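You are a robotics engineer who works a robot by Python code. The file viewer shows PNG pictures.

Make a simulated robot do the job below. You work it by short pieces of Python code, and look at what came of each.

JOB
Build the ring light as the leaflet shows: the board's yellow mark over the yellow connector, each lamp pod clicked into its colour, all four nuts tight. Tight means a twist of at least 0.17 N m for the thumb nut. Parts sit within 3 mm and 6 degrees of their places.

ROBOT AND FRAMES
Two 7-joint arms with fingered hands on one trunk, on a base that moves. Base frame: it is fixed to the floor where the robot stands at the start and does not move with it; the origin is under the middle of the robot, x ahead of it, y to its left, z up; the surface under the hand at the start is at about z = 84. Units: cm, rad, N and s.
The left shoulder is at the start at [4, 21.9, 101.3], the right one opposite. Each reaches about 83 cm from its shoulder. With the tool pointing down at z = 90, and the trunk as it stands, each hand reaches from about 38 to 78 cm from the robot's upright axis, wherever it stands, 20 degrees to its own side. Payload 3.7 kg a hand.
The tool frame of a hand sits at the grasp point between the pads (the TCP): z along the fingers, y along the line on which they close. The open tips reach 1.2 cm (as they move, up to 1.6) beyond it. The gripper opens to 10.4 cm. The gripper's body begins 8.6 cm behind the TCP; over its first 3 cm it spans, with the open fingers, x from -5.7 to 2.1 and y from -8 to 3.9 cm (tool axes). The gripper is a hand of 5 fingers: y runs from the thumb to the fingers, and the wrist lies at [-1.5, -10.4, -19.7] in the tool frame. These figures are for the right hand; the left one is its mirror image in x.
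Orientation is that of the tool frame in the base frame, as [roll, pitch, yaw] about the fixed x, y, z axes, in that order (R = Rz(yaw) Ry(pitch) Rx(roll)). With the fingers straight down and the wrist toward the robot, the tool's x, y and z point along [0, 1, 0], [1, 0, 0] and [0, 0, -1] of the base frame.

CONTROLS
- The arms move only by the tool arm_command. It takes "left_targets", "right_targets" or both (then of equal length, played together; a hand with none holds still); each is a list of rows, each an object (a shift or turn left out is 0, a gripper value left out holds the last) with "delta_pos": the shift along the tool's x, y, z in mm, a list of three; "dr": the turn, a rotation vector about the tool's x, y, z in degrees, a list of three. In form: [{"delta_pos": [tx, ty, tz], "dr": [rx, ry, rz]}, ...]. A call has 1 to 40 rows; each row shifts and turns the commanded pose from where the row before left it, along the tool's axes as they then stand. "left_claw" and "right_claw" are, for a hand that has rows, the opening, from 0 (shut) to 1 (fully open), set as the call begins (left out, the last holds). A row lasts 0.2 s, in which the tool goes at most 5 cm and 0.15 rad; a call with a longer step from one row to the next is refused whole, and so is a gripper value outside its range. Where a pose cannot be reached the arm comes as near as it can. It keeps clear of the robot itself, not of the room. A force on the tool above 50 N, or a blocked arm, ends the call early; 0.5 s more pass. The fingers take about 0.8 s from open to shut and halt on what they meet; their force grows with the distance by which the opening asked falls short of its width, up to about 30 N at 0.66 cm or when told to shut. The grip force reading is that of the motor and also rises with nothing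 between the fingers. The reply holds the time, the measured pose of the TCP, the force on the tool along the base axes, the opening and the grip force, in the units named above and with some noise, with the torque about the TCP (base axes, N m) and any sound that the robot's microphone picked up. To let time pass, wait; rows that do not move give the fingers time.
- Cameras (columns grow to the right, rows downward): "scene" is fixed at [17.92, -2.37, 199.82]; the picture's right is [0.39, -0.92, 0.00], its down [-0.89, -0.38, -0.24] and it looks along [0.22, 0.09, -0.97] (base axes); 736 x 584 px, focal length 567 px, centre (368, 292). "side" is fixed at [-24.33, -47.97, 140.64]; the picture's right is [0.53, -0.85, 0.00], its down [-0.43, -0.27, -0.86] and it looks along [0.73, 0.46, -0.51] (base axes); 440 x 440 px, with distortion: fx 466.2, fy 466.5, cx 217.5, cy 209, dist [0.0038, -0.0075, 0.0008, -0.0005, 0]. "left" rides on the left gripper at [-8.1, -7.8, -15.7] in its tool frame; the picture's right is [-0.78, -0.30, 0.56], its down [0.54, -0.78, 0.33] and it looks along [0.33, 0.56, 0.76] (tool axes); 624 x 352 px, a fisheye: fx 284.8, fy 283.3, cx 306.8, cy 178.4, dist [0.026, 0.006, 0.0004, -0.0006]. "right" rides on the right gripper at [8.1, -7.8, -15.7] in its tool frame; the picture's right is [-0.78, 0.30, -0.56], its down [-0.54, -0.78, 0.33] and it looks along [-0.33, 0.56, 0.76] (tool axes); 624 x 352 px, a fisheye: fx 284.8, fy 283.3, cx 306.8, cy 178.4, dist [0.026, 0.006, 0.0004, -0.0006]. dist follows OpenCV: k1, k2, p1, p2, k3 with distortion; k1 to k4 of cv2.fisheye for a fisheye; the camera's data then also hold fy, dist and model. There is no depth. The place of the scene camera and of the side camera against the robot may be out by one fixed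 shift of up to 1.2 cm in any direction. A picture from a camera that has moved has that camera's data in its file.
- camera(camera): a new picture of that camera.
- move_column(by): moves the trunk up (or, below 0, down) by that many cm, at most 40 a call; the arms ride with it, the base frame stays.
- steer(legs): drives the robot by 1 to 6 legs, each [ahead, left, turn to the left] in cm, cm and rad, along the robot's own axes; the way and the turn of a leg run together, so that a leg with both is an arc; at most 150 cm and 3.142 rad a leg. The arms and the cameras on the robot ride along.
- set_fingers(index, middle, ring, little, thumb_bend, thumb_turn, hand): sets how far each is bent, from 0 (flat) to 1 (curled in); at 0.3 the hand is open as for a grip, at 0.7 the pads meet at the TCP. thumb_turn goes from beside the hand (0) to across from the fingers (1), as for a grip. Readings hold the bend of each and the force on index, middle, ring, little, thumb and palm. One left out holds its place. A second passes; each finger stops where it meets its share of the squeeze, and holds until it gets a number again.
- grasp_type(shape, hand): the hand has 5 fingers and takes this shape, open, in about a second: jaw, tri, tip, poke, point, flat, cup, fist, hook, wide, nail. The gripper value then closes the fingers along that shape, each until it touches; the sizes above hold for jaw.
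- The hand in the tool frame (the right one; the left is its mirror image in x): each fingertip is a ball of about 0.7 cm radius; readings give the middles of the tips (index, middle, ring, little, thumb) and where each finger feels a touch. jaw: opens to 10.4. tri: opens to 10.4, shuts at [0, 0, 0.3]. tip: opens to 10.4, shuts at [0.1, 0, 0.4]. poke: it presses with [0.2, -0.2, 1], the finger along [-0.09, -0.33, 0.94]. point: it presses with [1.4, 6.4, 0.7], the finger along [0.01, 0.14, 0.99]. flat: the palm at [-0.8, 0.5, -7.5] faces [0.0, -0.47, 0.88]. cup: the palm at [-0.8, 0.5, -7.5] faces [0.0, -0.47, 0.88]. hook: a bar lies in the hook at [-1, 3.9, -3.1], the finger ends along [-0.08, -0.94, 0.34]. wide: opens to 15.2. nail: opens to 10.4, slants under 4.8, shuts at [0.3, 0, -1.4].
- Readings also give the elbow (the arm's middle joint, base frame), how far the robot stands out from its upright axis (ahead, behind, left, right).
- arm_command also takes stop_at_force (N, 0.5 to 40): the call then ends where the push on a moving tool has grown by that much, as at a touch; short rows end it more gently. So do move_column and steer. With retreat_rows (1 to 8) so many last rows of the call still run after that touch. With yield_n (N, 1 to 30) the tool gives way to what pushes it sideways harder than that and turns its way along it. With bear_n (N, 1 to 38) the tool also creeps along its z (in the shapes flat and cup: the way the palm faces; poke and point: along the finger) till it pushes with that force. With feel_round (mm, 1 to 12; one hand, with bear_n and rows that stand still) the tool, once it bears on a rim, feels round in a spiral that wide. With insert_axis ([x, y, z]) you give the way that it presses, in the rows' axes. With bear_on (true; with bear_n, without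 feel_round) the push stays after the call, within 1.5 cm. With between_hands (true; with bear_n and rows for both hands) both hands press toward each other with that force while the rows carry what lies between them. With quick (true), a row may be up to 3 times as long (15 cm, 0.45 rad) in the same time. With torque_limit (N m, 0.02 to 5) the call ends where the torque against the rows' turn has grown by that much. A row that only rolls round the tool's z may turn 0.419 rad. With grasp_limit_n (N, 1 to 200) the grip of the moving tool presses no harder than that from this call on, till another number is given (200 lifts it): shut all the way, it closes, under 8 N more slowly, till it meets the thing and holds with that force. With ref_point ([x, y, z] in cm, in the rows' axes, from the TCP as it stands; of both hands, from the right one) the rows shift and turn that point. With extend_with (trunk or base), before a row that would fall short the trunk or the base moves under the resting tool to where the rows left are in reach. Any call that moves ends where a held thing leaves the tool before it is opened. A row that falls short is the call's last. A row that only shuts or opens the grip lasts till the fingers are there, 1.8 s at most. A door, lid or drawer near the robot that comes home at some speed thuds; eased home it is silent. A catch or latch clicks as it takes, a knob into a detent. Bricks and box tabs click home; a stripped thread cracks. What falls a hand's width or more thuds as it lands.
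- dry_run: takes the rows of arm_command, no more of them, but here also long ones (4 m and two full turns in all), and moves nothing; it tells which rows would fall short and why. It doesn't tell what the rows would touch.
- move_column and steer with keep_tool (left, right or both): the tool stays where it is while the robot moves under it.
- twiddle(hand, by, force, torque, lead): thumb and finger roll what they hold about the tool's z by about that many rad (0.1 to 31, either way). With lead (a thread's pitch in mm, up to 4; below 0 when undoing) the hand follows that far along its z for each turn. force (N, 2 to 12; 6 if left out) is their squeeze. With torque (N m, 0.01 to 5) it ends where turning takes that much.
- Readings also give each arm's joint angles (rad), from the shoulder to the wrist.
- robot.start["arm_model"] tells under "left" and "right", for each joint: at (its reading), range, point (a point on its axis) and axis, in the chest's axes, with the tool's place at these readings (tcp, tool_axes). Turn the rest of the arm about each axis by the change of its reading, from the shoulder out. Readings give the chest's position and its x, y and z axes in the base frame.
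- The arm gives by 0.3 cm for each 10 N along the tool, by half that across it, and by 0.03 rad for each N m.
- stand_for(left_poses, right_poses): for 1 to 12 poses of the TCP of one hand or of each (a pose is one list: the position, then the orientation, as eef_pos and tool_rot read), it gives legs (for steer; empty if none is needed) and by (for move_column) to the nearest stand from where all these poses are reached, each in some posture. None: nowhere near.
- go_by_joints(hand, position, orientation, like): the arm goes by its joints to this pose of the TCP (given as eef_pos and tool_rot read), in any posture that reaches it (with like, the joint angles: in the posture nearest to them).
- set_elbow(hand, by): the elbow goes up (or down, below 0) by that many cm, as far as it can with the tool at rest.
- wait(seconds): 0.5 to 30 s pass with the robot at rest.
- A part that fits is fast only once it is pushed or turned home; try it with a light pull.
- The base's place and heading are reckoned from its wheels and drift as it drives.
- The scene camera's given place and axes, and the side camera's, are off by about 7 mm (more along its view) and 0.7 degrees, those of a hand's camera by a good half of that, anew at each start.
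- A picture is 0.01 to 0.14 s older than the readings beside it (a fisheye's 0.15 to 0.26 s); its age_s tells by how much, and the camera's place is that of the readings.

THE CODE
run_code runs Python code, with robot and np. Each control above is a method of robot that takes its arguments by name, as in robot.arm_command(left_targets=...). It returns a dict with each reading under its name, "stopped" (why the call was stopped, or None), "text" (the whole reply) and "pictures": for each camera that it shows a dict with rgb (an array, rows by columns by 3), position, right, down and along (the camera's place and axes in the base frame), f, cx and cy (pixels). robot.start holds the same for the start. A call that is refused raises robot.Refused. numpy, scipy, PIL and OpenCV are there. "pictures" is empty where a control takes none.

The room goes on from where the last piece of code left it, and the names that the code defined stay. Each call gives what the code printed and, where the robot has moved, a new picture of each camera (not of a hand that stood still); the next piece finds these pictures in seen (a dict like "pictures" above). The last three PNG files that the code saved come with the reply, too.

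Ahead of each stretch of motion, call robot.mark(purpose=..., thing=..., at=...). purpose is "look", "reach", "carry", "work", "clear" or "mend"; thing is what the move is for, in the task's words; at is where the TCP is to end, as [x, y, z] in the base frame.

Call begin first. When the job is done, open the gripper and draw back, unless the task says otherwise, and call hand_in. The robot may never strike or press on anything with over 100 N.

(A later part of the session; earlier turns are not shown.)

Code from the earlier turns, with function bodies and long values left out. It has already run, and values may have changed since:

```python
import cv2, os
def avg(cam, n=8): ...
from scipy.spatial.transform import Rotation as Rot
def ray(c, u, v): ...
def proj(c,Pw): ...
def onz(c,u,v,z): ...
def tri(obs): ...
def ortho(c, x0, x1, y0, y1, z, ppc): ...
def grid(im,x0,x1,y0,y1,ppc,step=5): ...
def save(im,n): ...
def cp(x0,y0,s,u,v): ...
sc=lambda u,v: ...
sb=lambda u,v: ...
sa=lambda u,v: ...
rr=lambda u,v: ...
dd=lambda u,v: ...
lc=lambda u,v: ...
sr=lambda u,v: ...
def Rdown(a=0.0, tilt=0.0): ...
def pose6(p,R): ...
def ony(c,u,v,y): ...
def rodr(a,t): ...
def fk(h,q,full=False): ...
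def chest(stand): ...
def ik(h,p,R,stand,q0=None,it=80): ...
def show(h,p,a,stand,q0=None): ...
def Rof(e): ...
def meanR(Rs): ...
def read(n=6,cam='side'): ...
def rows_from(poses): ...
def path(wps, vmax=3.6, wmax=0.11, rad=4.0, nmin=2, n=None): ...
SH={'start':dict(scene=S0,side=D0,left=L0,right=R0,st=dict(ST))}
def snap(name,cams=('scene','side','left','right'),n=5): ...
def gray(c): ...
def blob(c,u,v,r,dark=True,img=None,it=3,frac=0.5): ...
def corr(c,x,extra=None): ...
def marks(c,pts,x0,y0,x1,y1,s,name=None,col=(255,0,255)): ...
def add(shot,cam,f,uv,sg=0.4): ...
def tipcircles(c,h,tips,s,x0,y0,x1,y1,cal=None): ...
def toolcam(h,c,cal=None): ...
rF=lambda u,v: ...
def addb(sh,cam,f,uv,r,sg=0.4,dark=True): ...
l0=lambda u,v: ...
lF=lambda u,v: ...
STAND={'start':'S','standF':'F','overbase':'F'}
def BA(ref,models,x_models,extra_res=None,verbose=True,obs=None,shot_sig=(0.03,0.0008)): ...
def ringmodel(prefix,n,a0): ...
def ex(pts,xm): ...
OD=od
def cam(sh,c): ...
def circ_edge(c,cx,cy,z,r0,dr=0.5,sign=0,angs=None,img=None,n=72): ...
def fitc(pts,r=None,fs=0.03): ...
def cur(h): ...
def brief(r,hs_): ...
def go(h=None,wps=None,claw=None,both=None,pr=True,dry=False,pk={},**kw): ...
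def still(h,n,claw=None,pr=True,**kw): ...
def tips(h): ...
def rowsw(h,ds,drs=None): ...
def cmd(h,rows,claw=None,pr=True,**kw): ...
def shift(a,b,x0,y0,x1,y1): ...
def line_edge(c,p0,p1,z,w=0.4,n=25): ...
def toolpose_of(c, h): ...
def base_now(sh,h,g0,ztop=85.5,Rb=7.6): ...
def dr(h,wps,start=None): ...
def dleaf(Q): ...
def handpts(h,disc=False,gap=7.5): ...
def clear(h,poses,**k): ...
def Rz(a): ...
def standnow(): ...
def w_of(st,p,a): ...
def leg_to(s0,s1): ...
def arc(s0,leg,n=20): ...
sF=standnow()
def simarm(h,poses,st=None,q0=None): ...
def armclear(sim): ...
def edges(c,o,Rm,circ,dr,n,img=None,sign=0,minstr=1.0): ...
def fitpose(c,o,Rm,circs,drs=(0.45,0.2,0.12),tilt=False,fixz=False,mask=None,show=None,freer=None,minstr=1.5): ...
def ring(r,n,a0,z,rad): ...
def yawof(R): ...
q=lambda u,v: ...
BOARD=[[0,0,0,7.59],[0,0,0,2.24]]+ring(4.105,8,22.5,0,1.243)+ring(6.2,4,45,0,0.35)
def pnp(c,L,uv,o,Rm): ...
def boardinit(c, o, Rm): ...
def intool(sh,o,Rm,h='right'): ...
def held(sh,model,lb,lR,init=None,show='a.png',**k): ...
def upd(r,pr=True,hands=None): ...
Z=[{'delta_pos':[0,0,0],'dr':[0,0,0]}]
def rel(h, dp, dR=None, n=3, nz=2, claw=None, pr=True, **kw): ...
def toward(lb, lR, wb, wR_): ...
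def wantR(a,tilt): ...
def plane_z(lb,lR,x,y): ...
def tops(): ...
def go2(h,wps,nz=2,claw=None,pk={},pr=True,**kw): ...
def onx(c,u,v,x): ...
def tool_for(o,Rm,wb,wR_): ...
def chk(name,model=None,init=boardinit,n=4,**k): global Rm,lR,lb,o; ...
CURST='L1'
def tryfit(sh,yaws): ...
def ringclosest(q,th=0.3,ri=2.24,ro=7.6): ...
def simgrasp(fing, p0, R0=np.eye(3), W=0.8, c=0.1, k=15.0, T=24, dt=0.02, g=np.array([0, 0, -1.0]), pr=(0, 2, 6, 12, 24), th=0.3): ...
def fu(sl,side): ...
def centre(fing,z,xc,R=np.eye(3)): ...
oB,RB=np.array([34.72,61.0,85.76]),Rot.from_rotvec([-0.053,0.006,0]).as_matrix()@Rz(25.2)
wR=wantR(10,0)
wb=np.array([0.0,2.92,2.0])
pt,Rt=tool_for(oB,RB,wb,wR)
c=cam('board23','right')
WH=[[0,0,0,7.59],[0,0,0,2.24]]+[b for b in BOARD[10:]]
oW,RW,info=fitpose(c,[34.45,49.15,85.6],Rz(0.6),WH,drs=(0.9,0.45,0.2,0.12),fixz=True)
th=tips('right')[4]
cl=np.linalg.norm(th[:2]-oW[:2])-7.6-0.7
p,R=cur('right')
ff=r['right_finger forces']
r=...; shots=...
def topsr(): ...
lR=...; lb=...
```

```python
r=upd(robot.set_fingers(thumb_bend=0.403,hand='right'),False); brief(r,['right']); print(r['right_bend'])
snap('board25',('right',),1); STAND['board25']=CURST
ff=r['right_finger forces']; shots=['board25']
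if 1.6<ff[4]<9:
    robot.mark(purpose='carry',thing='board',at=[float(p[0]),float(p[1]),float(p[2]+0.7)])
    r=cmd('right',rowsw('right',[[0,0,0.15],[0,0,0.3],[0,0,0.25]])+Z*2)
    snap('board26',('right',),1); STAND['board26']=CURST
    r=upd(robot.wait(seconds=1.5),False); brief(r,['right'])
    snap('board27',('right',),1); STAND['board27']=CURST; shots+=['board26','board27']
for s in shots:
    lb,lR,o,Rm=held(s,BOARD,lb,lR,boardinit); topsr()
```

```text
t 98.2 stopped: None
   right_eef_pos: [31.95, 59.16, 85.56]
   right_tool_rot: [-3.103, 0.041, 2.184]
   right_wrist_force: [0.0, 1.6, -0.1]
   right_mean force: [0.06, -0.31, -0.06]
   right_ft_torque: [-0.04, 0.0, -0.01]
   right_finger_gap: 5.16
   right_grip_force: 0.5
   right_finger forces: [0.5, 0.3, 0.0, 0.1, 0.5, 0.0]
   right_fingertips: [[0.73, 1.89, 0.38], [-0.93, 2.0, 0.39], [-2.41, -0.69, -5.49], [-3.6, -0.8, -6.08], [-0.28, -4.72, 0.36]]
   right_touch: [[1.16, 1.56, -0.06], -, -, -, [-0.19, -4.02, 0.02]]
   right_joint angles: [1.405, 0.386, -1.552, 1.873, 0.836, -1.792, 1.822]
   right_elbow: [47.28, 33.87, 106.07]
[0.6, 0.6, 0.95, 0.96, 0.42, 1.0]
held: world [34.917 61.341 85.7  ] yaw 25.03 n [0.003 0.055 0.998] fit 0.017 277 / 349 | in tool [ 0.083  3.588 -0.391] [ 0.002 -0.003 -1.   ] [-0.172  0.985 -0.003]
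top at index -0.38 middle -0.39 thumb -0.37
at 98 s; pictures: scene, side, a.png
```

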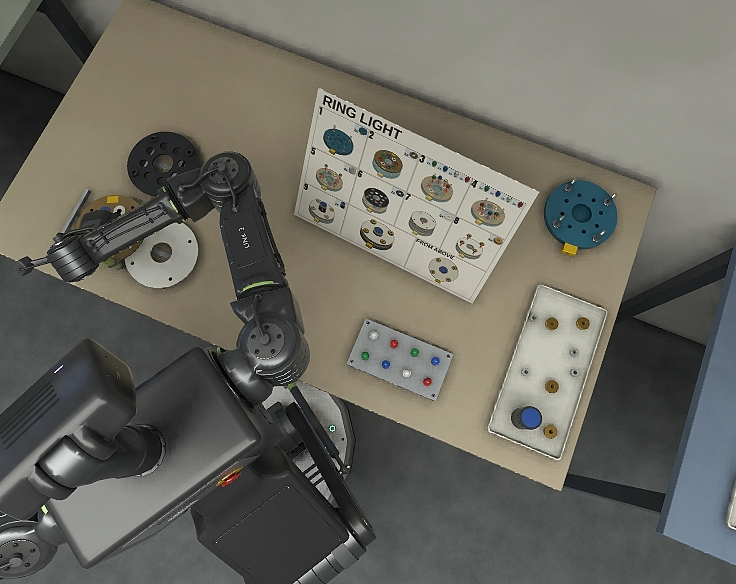

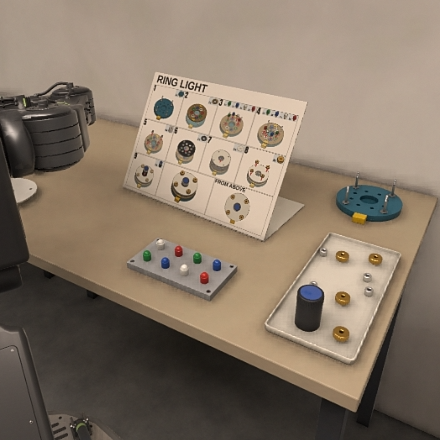

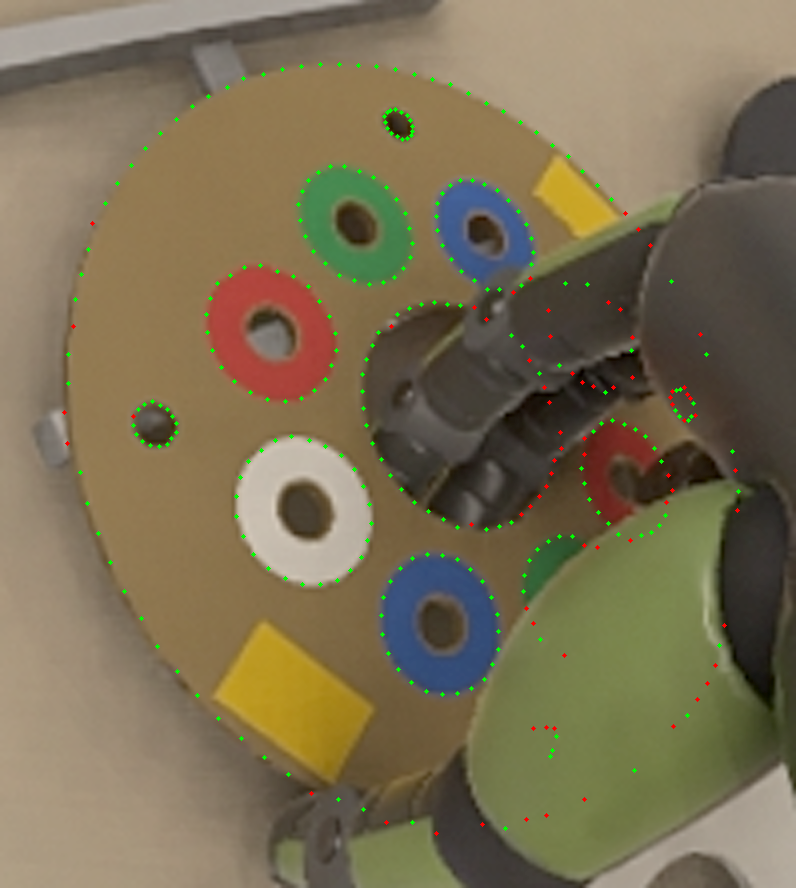

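```python
r=upd(robot.set_fingers(index=0.618,middle=0.618,thumb_bend=0.403,hand='right'),False); brief(r,['right']); print(r['right_bend'])
snap('board25',('right',),1); STAND['board25']=CURST
ff=r['right_finger forces']; shots=['board25']
if 1.6<ff[4]<9:
    robot.mark(purpose='carry',thing='board',at=[float(p[0]),float(p[1]),float(p[2]+0.7)])
    r=cmd('right',rowsw('right',[[0,0,0.15],[0,0,0.3],[0,0,0.25]])+Z*2)
    snap('board26',('right',),1); STAND['board26']=CURST
    r=upd(robot.wait(seconds=1.5),False); brief(r,['right'])
    snap('board27',('right',),1); STAND['board27']=CURST; shots+=['board26','board27']
for s in shots:
    lb,lR,o,Rm=held(s,BOARD,lb,lR,boardinit); topsr()
```

```text
t 99.1 stopped: None
   right_eef_pos: [31.94, 59.16, 85.58]
   right_tool_rot: [-3.103, 0.041, 2.184]
   right_wrist_force: [0.4, 0.1, -0.8]
   right_mean force: [0.38, 0.05, -0.14]
   right_ft_torque: [0.01, 0.02, 0.0]
   right_finger_gap: 5.36
   right_grip_force: 0.0
   right_finger forces: [0.0, 0.0, 0.0, 0.0, 0.0, 0.0]
   right_fingertips: [[0.54, 1.82, 0.43], [-1.03, 1.86, 0.49], [-2.41, -0.69, -5.49], [-3.6, -0.8, -6.08], [-0.33, -4.97, 0.33]]
   right_joint angles: [1.407, 0.386, -1.55, 1.873, 0.836, -1.792, 1.822]
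   right_elbow: [47.28, 33.87, 106.07]
[0.61, 0.61, 0.95, 0.96, 0.39, 1.0]
held: world [34.896 61.039 85.732] yaw 25.04 n [0.004 0.055 0.998] fit 0.014 272 / 346 | in tool [-0.158  3.397 -0.389] [ 0.002 -0.002 -1.   ] [-0.173  0.985 -0.003]
top at index -0.38 middle -0.39 thumb -0.37
at 99 s; pictures: scene, side, a.png
```

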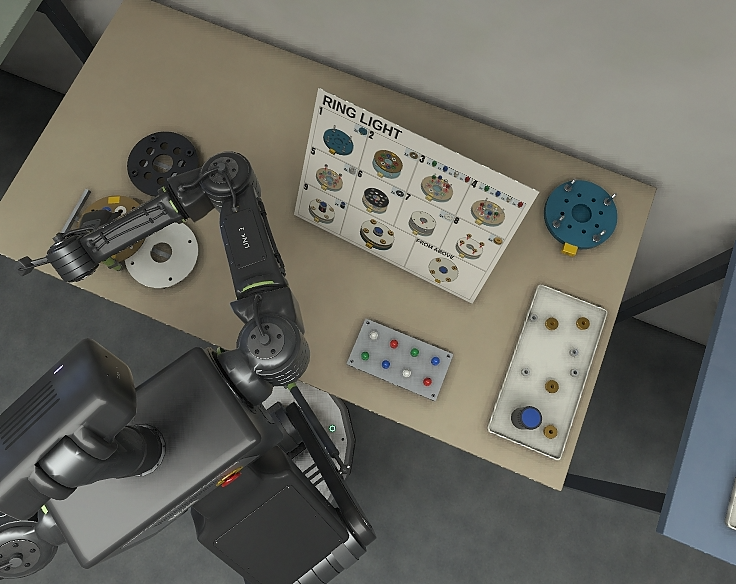

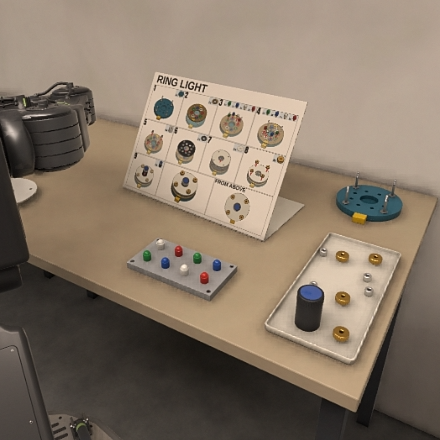

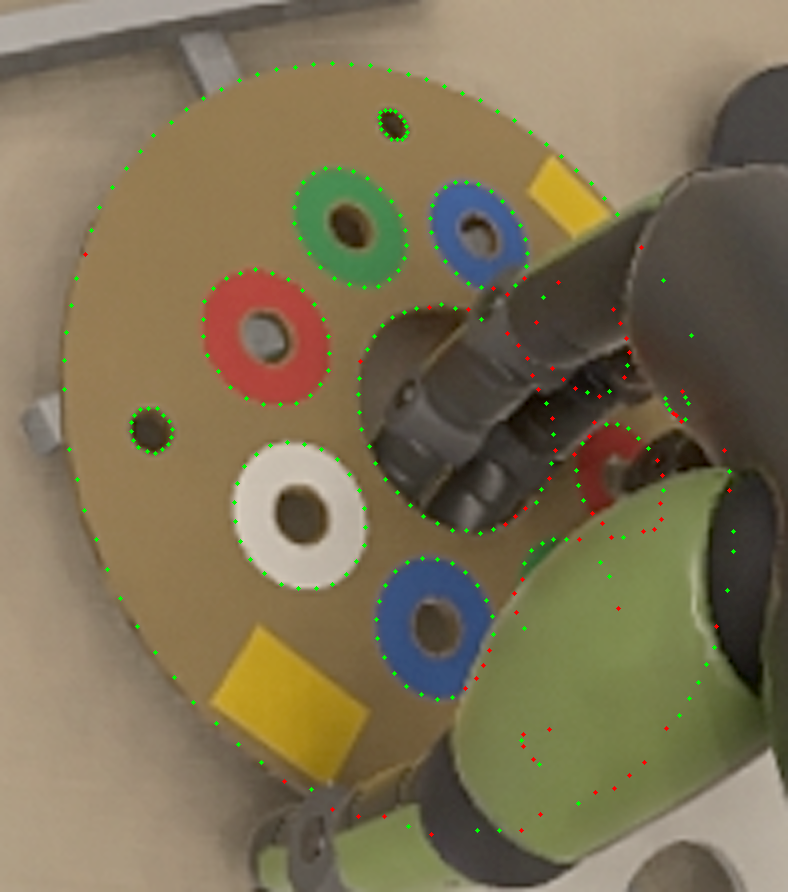

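```python
r=upd(robot.set_fingers(index=0.635,middle=0.635,thumb_bend=0.427,hand='right'),False); brief(r,['right']); print(r['right_bend'])
snap('board25',('right',),1); STAND['board25']=CURST
ff=r['right_finger forces']; shots=['board25']
if 1.4<ff[4]<9:
    robot.mark(purpose='carry',thing='board',at=[float(p[0]),float(p[1]),float(p[2]+0.7)])
    r=cmd('right',rowsw('right',[[0,0,0.15],[0,0,0.3],[0,0,0.25]])+Z*2)
    snap('board26',('right',),1); STAND['board26']=CURST
    r=upd(robot.wait(seconds=1.5),False); brief(r,['right'])
    snap('board27',('right',),1); STAND['board27']=CURST; shots+=['board26','board27']
for s in shots:
    lb,lR,o,Rm=held(s,BOARD,lb,lR,boardinit); topsr()
```

```text
t 100.4 stopped: None
   right_eef_pos: [31.96, 59.18, 85.53]
   right_tool_rot: [-3.103, 0.041, 2.184]
   right_wrist_force: [-0.4, 0.3, -0.9]
   right_mean force: [0.07, -0.11, -0.24]
   right_ft_torque: [-0.03, 0.03, 0.0]
   right_finger_gap: 4.03
   right_grip_force: 4.3
   right_finger forces: [3.6, 0.8, 0.0, 0.0, 4.4, 0.1]
   right_fingertips: [[0.59, 1.27, 0.15], [-1.05, 1.27, 0.27], [-2.41, -0.69, -5.49], [-3.6, -0.8, -6.08], [-0.24, -4.15, 0.43]]
   right_touch: [[0.72, 1.75, -0.97], [-1.65, 2.48, -1.05], -, -, [-0.07, -3.61, -0.21]]
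   right_joint angles: [1.405, 0.386, -1.55, 1.871, 0.836, -1.791, 1.82]
   right_elbow: [47.28, 33.87, 106.07]
[0.67, 0.66, 0.95, 0.96, 0.43, 1.0]
t 101.4 stopped: None
   right_eef_pos: [32.01, 59.07, 86.15]
   right_tool_rot: [-3.103, 0.041, 2.184]
   right_wrist_force: [0.2, 0.0, 0.0]
   right_mean force: [0.04, -0.09, -1.06]
   right_ft_torque: [-0.02, 0.03, -0.03]
   right_finger_gap: 3.99
   right_grip_force: 4.8
   right_finger forces: [3.5, 0.9, 0.2, 0.1, 4.4, 0.0]
   right_fingertips: [[0.59, 1.27, 0.15], [-1.05, 1.27, 0.27], [-2.41, -0.69, -5.49], [-3.6, -0.8, -6.08], [-0.14, -4.09, 0.41]]
   right_touch: [[0.79, 1.7, -0.95], [-1.58, 2.49, -1.07], -, -, [-0.15, -3.68, -0.18]]
   right_joint angles: [1.414, 0.387, -1.541, 1.874, 0.845, -1.799, 1.815]
   right_elbow: [47.13, 33.64, 106.08]
  >> right joints allow a turn about the tool's z of: [1.571, -4.189]
t 102.9 stopped: None
   right_eef_pos: [32.02, 59.06, 86.13]
   right_tool_rot: [-3.103, 0.041, 2.184]
   right_wrist_force: [0.8, -0.1, -0.7]
   right_mean force: [0.06, 0.01, -0.73]
   right_ft_torque: [0.0, 0.01, 0.03]
   right_finger_gap: 3.99
   right_grip_force: 4.2
   right_finger forces: [3.5, 0.9, 0.1, 0.0, 4.4, 0.0]
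   right_fingertips: [[0.59, 1.27, 0.15], [-1.05, 1.27, 0.27], [-2.41, -0.69, -5.49], [-3.6, -0.8, -6.08], [-0.14, -4.09, 0.41]]
   right_touch: [[0.84, 1.69, -1.02], [-1.7, 2.48, -1.06], -, -, [-0.14, -3.53, -0.19]]
   right_joint angles: [1.414, 0.387, -1.541, 1.874, 0.845, -1.799, 1.815]
   right_elbow: [47.13, 33.64, 106.08]
held: world [35.074 61.538 86.966] yaw 26.16 n [-0.096 -0.067  0.993] fit 0.015 245 / 331 | in tool [ 0.097  3.759 -1.698] [-0.04  -0.155 -0.987] [-0.158  0.977 -0.146]
top at index -1.37 middle -1.28 thumb -0.44
held: world [35.283 61.668 87.581] yaw 26.81 n [-0.111 -0.108  0.988] fit 0.02 263 / 351 | in tool [ 0.115  3.836 -1.733] [-0.062 -0.189 -0.98 ] [-0.147  0.973 -0.178]
top at index -1.33 middle -1.18 thumb -0.16
held: world [35.286 61.657 87.566] yaw 26.68 n [-0.112 -0.105  0.988] fit 0.016 265 / 330 | in tool [ 0.114  3.83  -1.741] [-0.059 -0.188 -0.98 ] [-0.148  0.973 -0.178]
top at index -1.34 middle -1.19 thumb -0.17
at 103 s; pictures: scene, right, side, a.png
```

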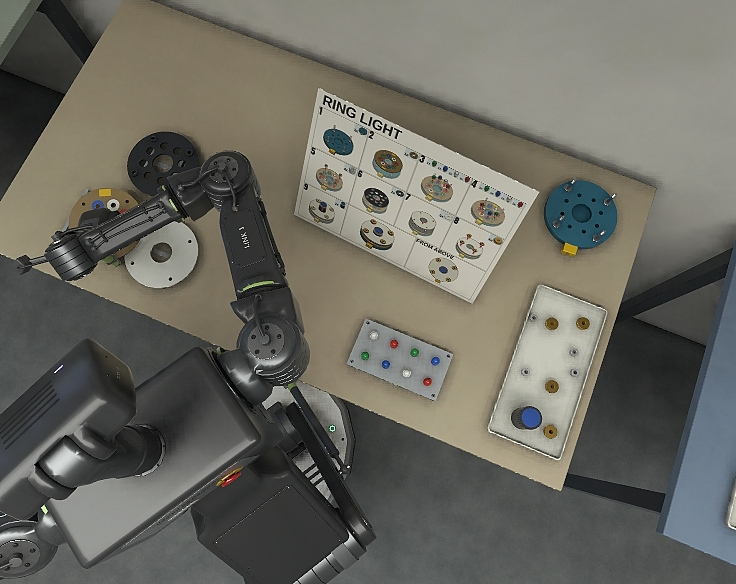

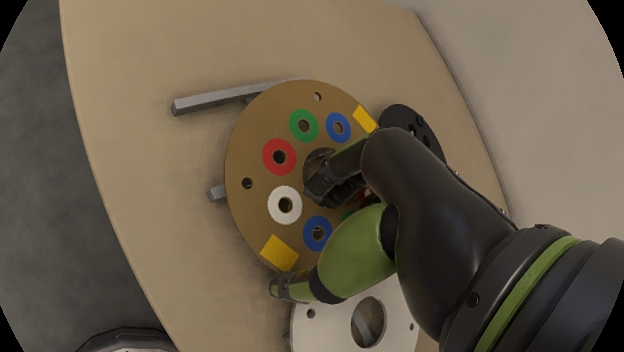

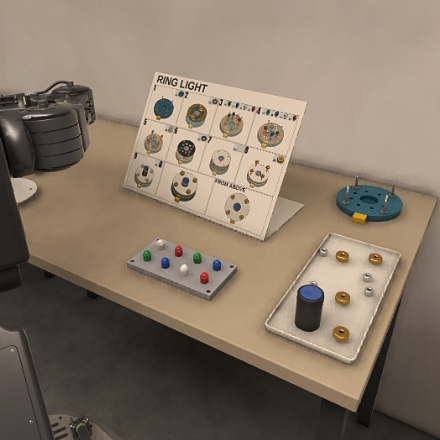

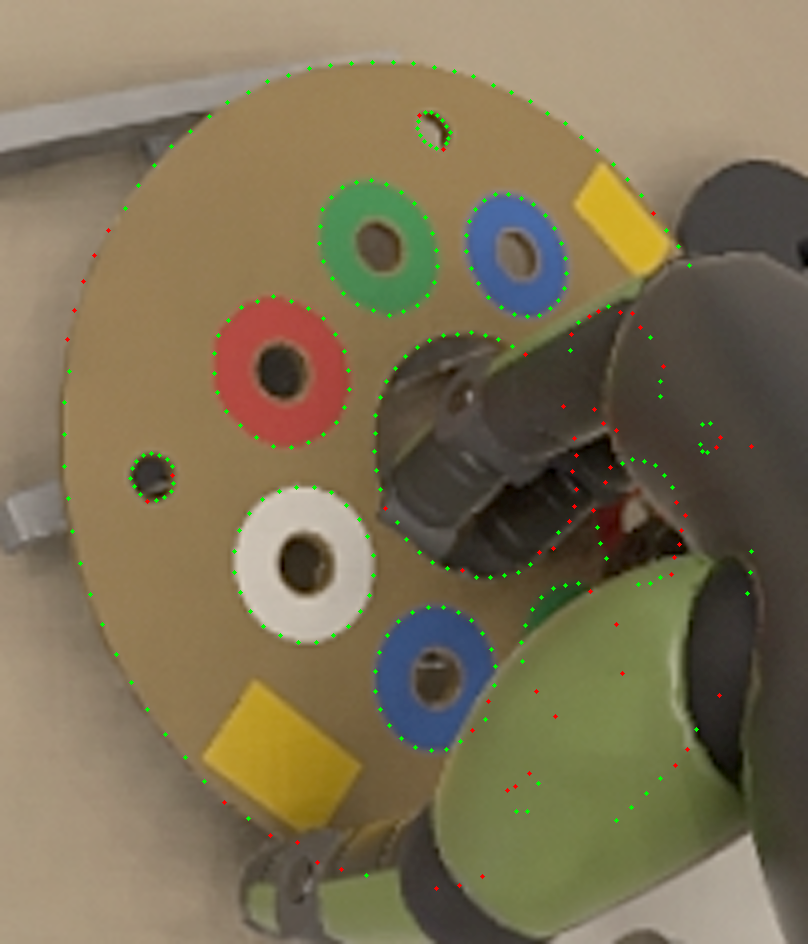

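```python
def TB(o_,psi,lb_=None,lR_=None):
    return tool_for(np.array(o_,float),Rz(psi),lb if lb_ is None else lb_,lR if lR_ is None else lR_)
def bw(st,p_,a): return np.r_[Rz(st[2])[:2,:2]@np.array(p_[:2],float)+st[:2],p_[2]],a+st[2]
st=standnow(); p,R=cur('right')
cb=([35,-25,102],22)
w=[(p+[0.3,0,3],R),TB([39,61,96],28),TB([39,50,104],58),TB(*bw(st,*cb))]
print([np.round(x[0],1) for x in w]); print(dr('right',w))
ps=path([(p,R)]+w); sim=simarm('right',ps); print(len(ps),'arm',armclear(sim),'err',max(s[1] for s in sim),'mg',min(s[2] for s in sim),np.round(sim[-1][0],2))
for psi_mid in (30,):
    w2=[TB(*bw(sF,*cb)),TB([64,-30,98],psi_mid),TB([76.3,-27.4,93],6),TB([76.8,-27.2,91.2],2),TB([76.8,-27.2,87],2)]
    ps2=path(w2); sim2=simarm('right',ps2,st=sF,q0=sim[-1][0]); print(len(ps2),'arm',armclear(sim2),'hand',clear('right',ps2),'err',max(s[1] for s in sim2),'mg',min(s[2] for s in sim2))
    for s,q in list(zip(sim2,ps2))[::2]: print(np.round(q[0],1),np.round(s[0],2),round(s[1],2),clear('right',[q]))
print(leg_to(st,sF))
```

```text
[array([32.3, 59.1, 89.1]), array([35.8, 58.4, 95. ]), array([ 37.5,  46.2, 103. ]), array([ 41.7,  34.7, 101. ])]
every row is in reach
15 arm (4.8, 11, array([ 54.,  12., 112.])) err 5.138940192306429e-14 mg 0.13402995861713096 [ 1.52  1.43 -1.01  2.38  1.7  -1.53  0.43]
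15 arm (9.1, 12, array([ 41., -44., 107.])) hand (3.8, 11, 10) err 4.1533158542598915e-14 mg 0.13514236037851068
[ 45.1 -21.8 101. ] [ 1.52  1.43 -1.01  2.38  1.7  -1.53  0.43] 0.0 (9.3, 0, 4)
[ 47.6 -23.5 100.4] [ 1.49  1.46 -1.04  2.3   1.67 -1.5   0.33] 0.0 (8.0, 0, 3)
[ 53.  -27.2  99. ] [ 1.43  1.47 -1.08  2.11  1.61 -1.44  0.16] 0.0 (7.9, 0, 3)
[ 58.4 -30.9  97.6] [ 1.4   1.43 -1.11  1.88  1.58 -1.4   0.  ] 0.0 (11.7, 0, 5)
[ 64.  -31.6  95.7] [ 1.38  1.31 -1.14  1.68  1.47 -1.37  0.04] 0.0 (12.0, 0, 10)
[ 69.6 -29.6  93.2] [ 1.38  1.13 -1.19  1.49  1.31 -1.35  0.23] 0.0 (5.5, 0, 10)
[ 72.8 -28.1  89.1] [ 1.34  1.01 -1.23  1.37  1.19 -1.29  0.41] 0.0 (3.9, 0, 10)
[ 72.8 -28.1  86. ] [ 1.29  1.01 -1.25  1.36  1.17 -1.22  0.42] 0.0 (4.9, 0, 10)
[-10.898259591311248, -24.189839644294498, -0.7700000000000001]
at 103 s; pictures: scene, side
```

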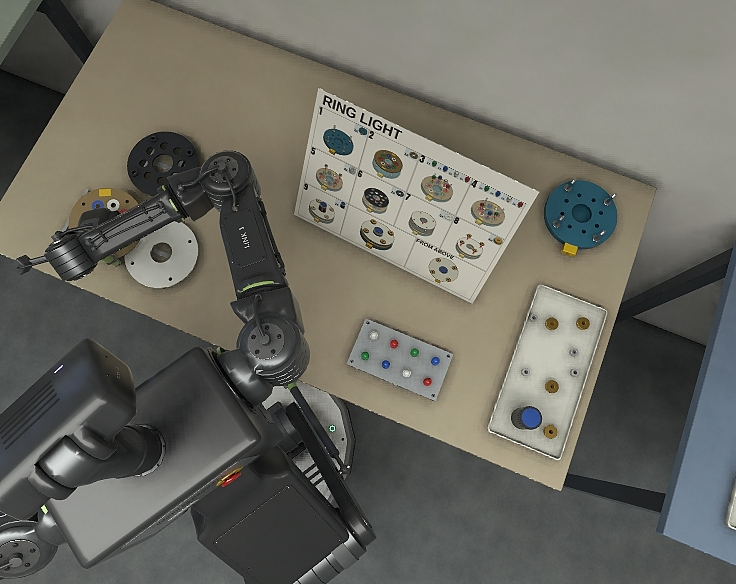

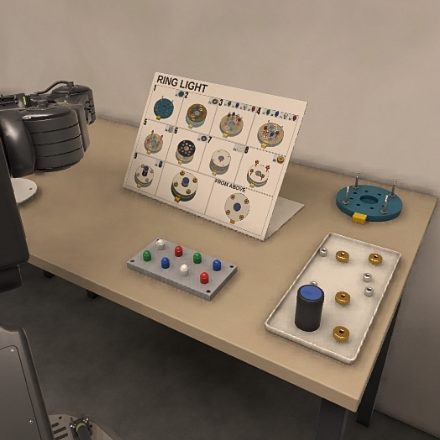

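```python
robot.mark(purpose='carry',thing='board',at=[float(v) for v in w[-1][0]])
r=go2('right',w,nz=0,pk=dict(vmax=3.0))
chk('board28',n=2); topsr()
```

```text
t 107.1 stopped: None
   right_eef_pos: [41.76, 34.75, 100.9]
   right_tool_rot: [-2.955, 0.062, 3.122]
   right_wrist_force: [0.1, -0.1, -1.9]
   right_ft_torque: [-0.02, 0.01, -0.01]
   right_finger_gap: 3.96
   right_grip_force: 4.4
   right_finger forces: [3.5, 1.2, 0.0, 0.0, 4.3, 0.0]
   right_fingertips: [[0.59, 1.27, 0.15], [-1.05, 1.27, 0.27], [-2.41, -0.69, -5.49], [-3.6, -0.8, -6.08], [-0.14, -4.09, 0.41]]
   right_touch: [[0.95, 1.82, -1.09], [-1.6, 2.59, -1.12], -, -, [-0.1, -3.51, -0.18]]
   right_joint angles: [1.676, 1.426, -1.161, 2.382, 1.702, -1.522, 0.45]
   right_elbow: [52.86, 2.88, 112.42]
  >> right joints allow a turn about the tool's z of: [0.698, -3.491]
held: world [ 41.621  38.971 102.184] yaw 80.05 n [-0.005 -0.005  1.   ] fit 0.02 240 / 328 | in tool [ 0.135  3.804 -1.884] [-0.055 -0.191 -0.98 ] [-0.153  0.972 -0.181]
top at index -1.69 middle -1.57 ring -1.40 thumb -0.61
top at index -1.48 middle -1.34 thumb -0.30
at 107 s; pictures: scene, right, side, a.png
```

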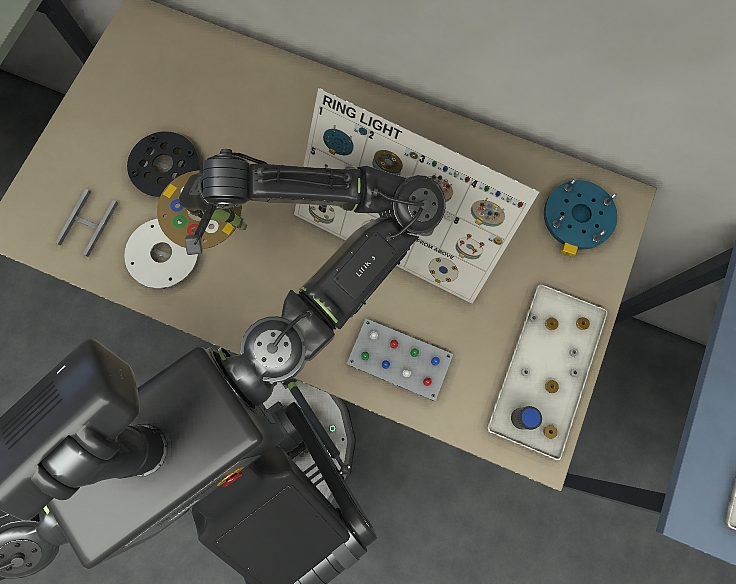

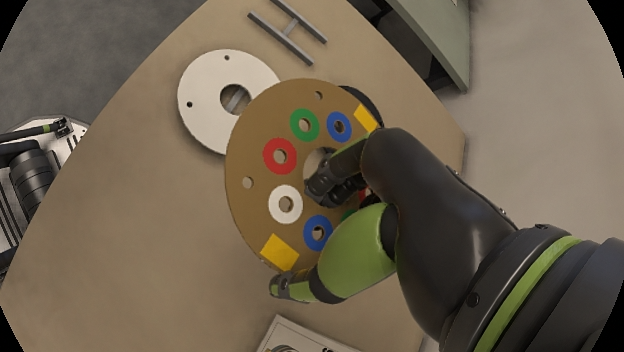

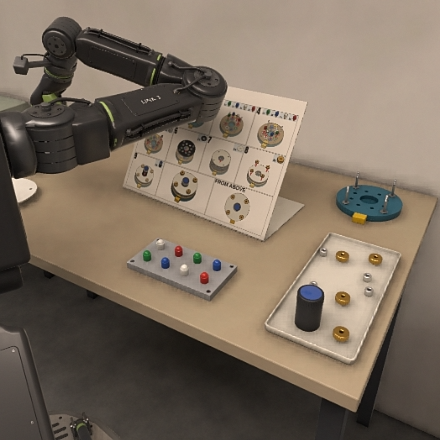

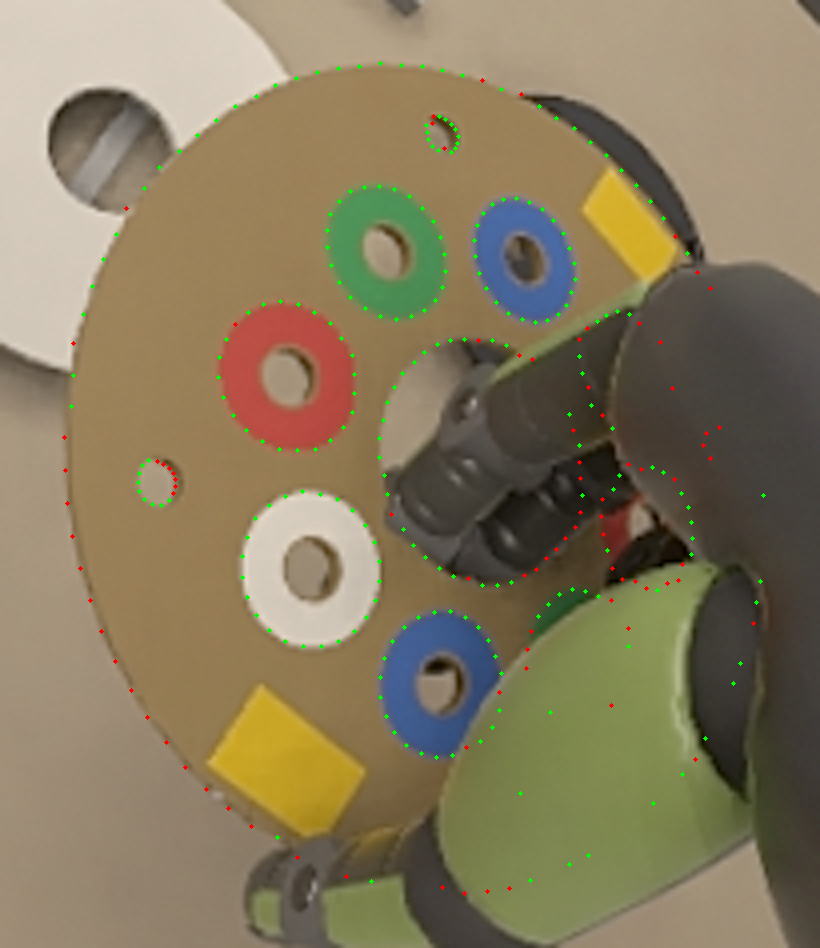

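```python
lb,lR=np.array([0.114,3.83,-1.76]),lR
tgt=TB([72.5,-28.6,95],12)
robot.mark(purpose='carry',thing='board',at=[float(v) for v in tgt[0]])
r=upd(robot.steer(legs=[leg_to(standnow(),sF)]),False); brief(r,['right']); print(r['robot x, y, heading'],r['chest position'])
CURST='F2'; OD['F2']=np.zeros(3)
if r['stopped'] is None and r['right_finger forces'][4]>2:
    w2=[TB([63,-29.5,99],30),tgt]; print(dr('right',w2))
    r=go2('right',w2,nz=2,pk=dict(vmax=3.0))
    snap('bb1',('right','scene','side'),3); STAND['bb1']=CURST
    lb,lR,o,Rm=held('bb1',BOARD,lb,lR,boardinit); topsr()
```

```text
t 109.9 stopped: None
   right_eef_pos: [44.77, -21.0, 101.06]
   right_tool_rot: [-2.954, 0.061, 2.351]
   right_wrist_force: [-0.1, 0.3, -1.5]
   right_ft_torque: [-0.04, -0.01, -0.03]
   right_finger_gap: 3.94
   right_grip_force: 4.2
   right_finger forces: [3.5, 1.1, 0.0, 0.1, 4.1, 0.0]
   right_fingertips: [[0.59, 1.27, 0.15], [-1.05, 1.27, 0.27], [-2.41, -0.69, -5.49], [-3.6, -0.8, -6.08], [-0.14, -4.09, 0.41]]
   right_touch: [[0.92, 1.79, -1.04], [-1.67, 2.52, -1.05], -, -, [-0.08, -3.61, -0.24]]
   right_joint angles: [1.674, 1.426, -1.161, 2.382, 1.702, -1.522, 0.452]
   right_elbow: [30.77, -51.52, 112.33]
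[7.4, -2.93, 0.259] [7.16, -3.04, 110.67]
every row is in reach
t 112.8 stopped: None
   right_eef_pos: [68.78, -30.16, 93.96]
   right_tool_rot: [-2.954, 0.058, 1.935]
   right_wrist_force: [0.4, 0.9, -1.0]
   right_mean force: [0.52, -0.15, -0.76]
   right_ft_torque: [-0.02, 0.02, 0.01]
   right_finger_gap: 3.91
   right_grip_force: 4.3
   right_finger forces: [3.3, 1.1, 0.0, 0.0, 4.0, 0.0]
   right_fingertips: [[0.59, 1.27, 0.15], [-1.05, 1.27, 0.27], [-2.41, -0.69, -5.49], [-3.6, -0.8, -6.08], [-0.14, -4.09, 0.41]]
   right_touch: [[0.84, 1.77, -1.19], [-1.61, 2.56, -1.17], -, -, [-0.11, -3.6, -0.16]]
   right_joint angles: [1.473, 1.171, -1.285, 1.508, 1.365, -1.328, 0.215]
   right_elbow: [37.72, -47.3, 110.23]
  >> right joints allow a turn about the tool's z of: [2.443, -1.396]
held: world [ 72.673 -28.448  95.053] yaw 12.09 n [-0.005 -0.025  1.   ] fit 0.015 247 / 314 | in tool [ 0.103  3.851 -1.907] [-0.079 -0.202 -0.976] [-0.151  0.97  -0.189]
top at index -1.49 middle -1.29 thumb -0.20
at 113 s; pictures: scene, right, left, side, a.png
```

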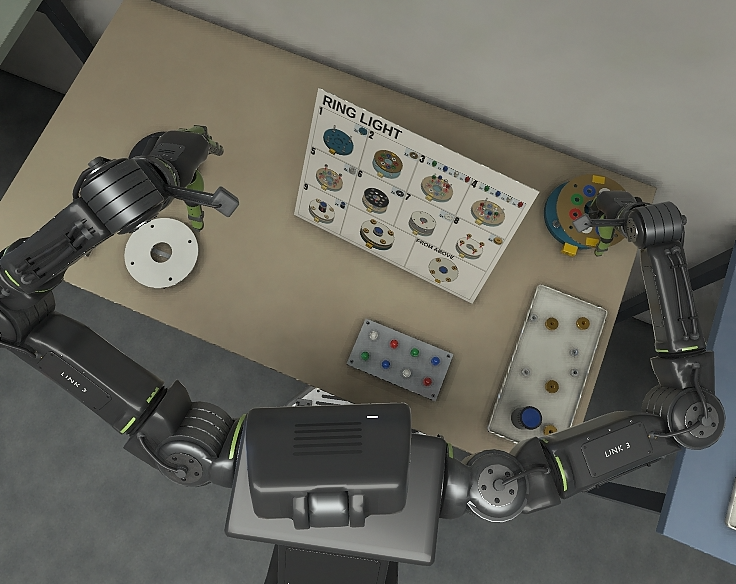

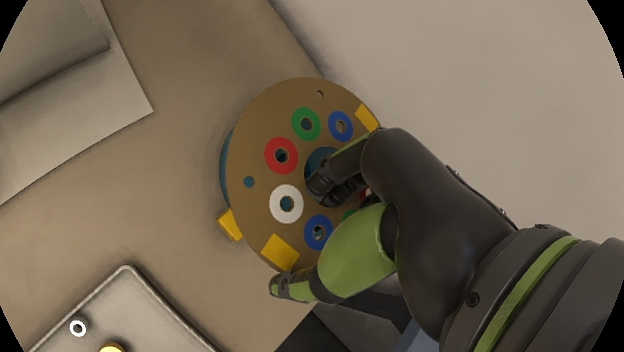

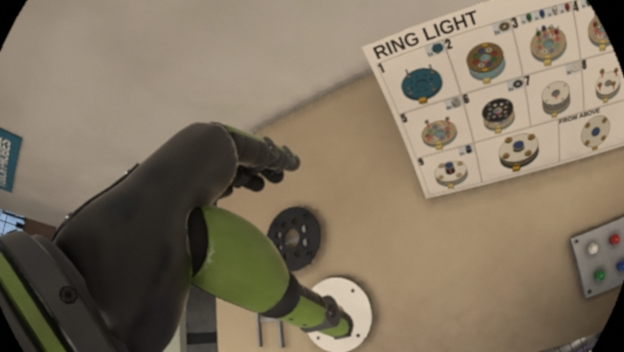

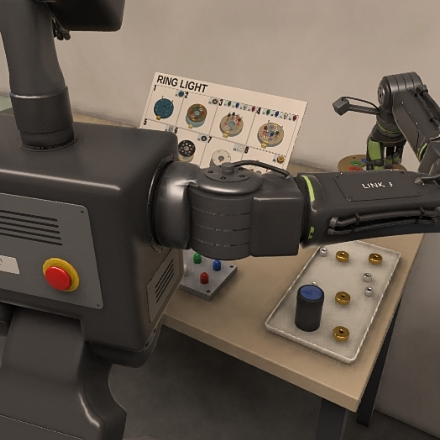

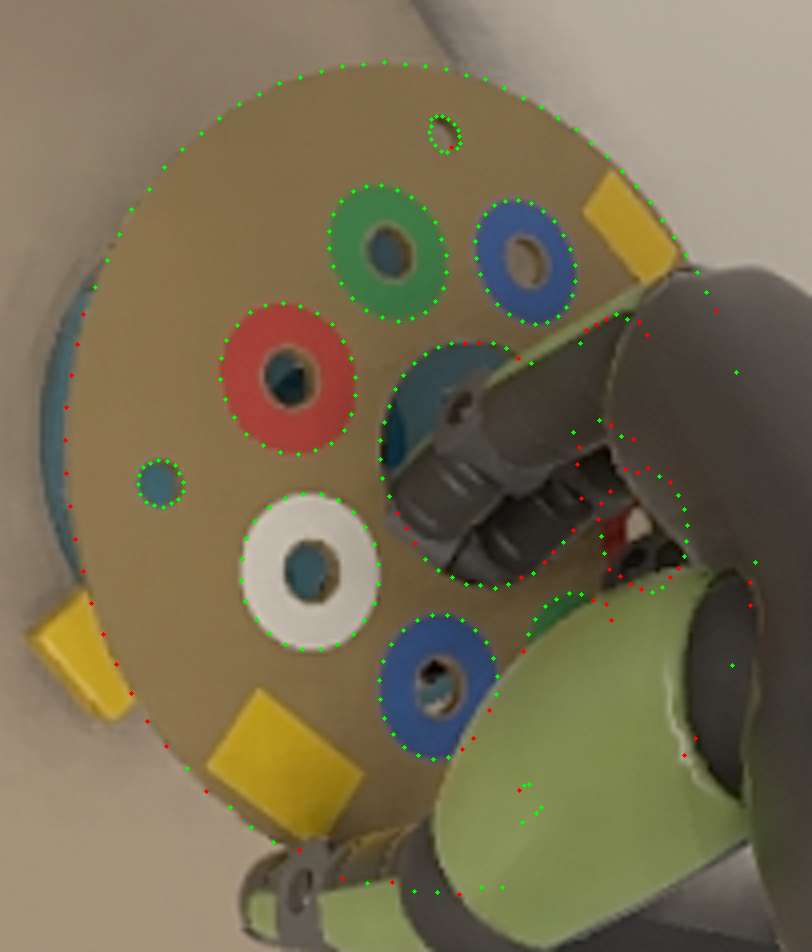

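```python
c=cam('bb1','scene')
(o1,R1,e),n=(o.copy(),Rm.copy(),0),0
o1,R1,info=fitpose(c,o,Rm,BOARD[:10],drs=(1.0,0.8,0.5,0.3),fixz=True,show='a.png'); print('scene says',o1,yawof(R1),info['med'],info['inl'],info['n'],'robot says',o,yawof(Rm))
im=[]
for s in ['overbase','wide']:
    q=SH[s]['right']['rgb']; im.append(cv2.resize(q,None,fx=2,fy=2,interpolation=cv2.INTER_CUBIC))
save(np.vstack(im),'b.png')
```

```text
scene says [ 73.074 -28.378  95.053] 20.573163445176757 0.133 46 292 robot says [ 72.673 -28.448  95.053] 12.087853246724409
at 113 s; pictures: a.png, b.png
```

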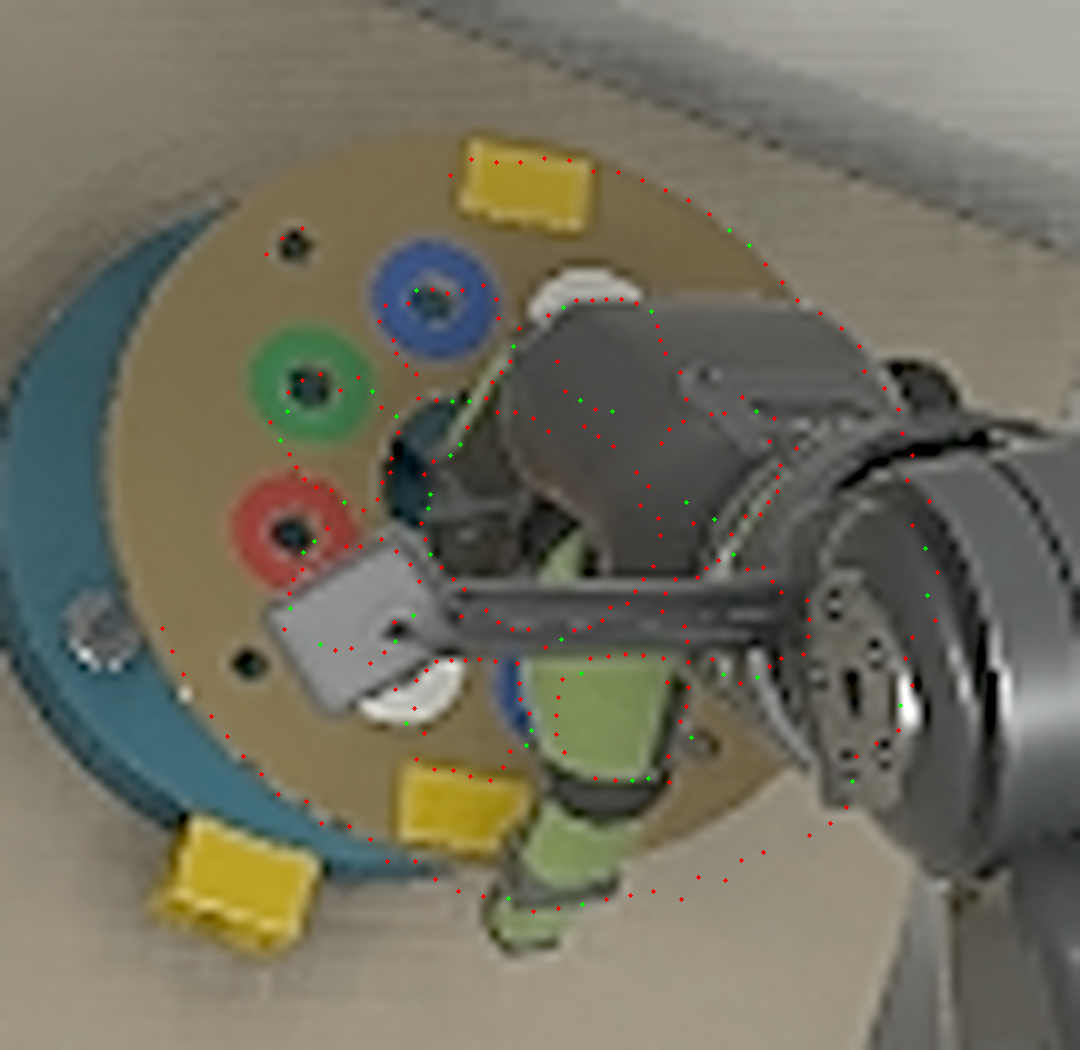

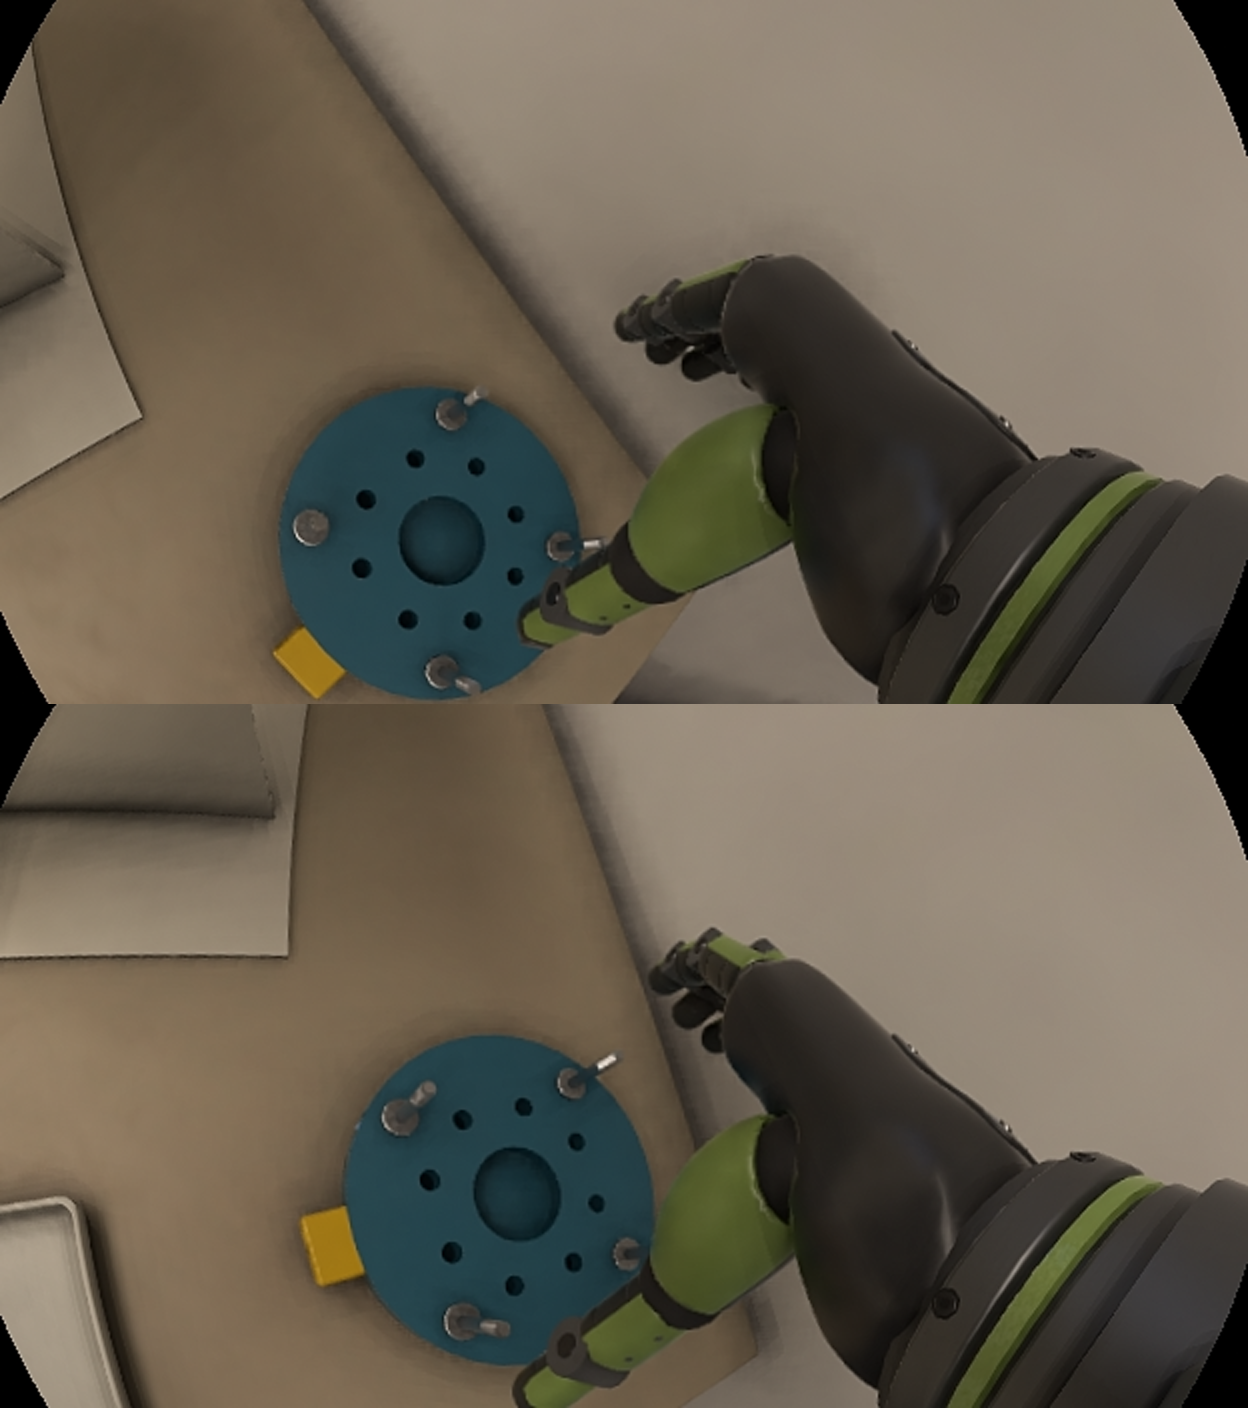

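```python
BASEM=[[0,0,0,7.6],[0,0,0,2.15]]+[[4.1*np.cos(np.radians(22.5+45*k)),4.1*np.sin(np.radians(22.5+45*k)),0,0.45] for k in range(8)]
def lcam(c,o_,R_):
    q=dict(c); q['position']=R_.T@(c['position']-o_)
    for k in('right','down','along'): q[k]=R_.T@c[k]
    return q
LC={}
for s in ['overbase','nearbase','wide','liftbase','stud1']:
    c=cam(s,'right')
    try:
        o_,R_,info=fitpose(c,[76.78,-27.2,85.55],Rz(1.95),BASEM,tilt=True,drs=(0.4,0.3,0.2,0.12),freer=[-1,0]+[1]*8)
        print(s,o_,round(yawof(R_),2),R_[:,2],info['med'],info['inl'],info['n'],[round(x[3],3) for x in info['circs'][:3]]); LC[s]=lcam(c,o_,R_); print('  cam',LC[s]['position'])
    except Exception as ex: print(s,ex)
ims=[ortho(LC[s],-11,9,-9,9,0,36) for s in ['overbase','nearbase','wide','stud1'] if s in LC]
im=np.vstack([np.hstack(ims[:2]),np.hstack(ims[2:4])]); save(np.clip(255*(im/255.)**0.7,0,255).astype(np.uint8),'a.png')
```

```text
overbase [ 76.789 -27.184  85.518] 1.95 [-0.001 -0.001  1.   ] 0.009 253 263 [7.6, np.float64(2.15), np.float64(0.444)]
  cam [-7.046  4.565 26.503]
nearbase [ 76.625 -27.119  85.712] 2.0 [ 0.006 -0.001  1.   ] 0.01 187 209 [7.6, np.float64(2.148), np.float64(0.449)]
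  cam [-6.083  6.573 18.9  ]
wide [ 76.687 -27.204  85.555] 2.13 [0.005 0.002 1.   ] 0.01 250 265 [7.6, np.float64(2.149), np.float64(0.448)]
  cam [-11.349  -0.188  23.052]
liftbase [ 76.721 -27.213  85.647] 2.07 [0.01  0.002 1.   ] 0.01 180 204 [7.6, np.float64(2.15), np.float64(0.45)]
  cam [-5.932  6.472 17.874]
stud1 [ 76.801 -27.063  85.728] 2.15 [0.003 0.001 1.   ] 0.009 237 257 [7.6, np.float64(2.152), np.float64(0.449)]
  cam [-11.904  -0.264  18.571]
at 113 s; pictures: a.png
```

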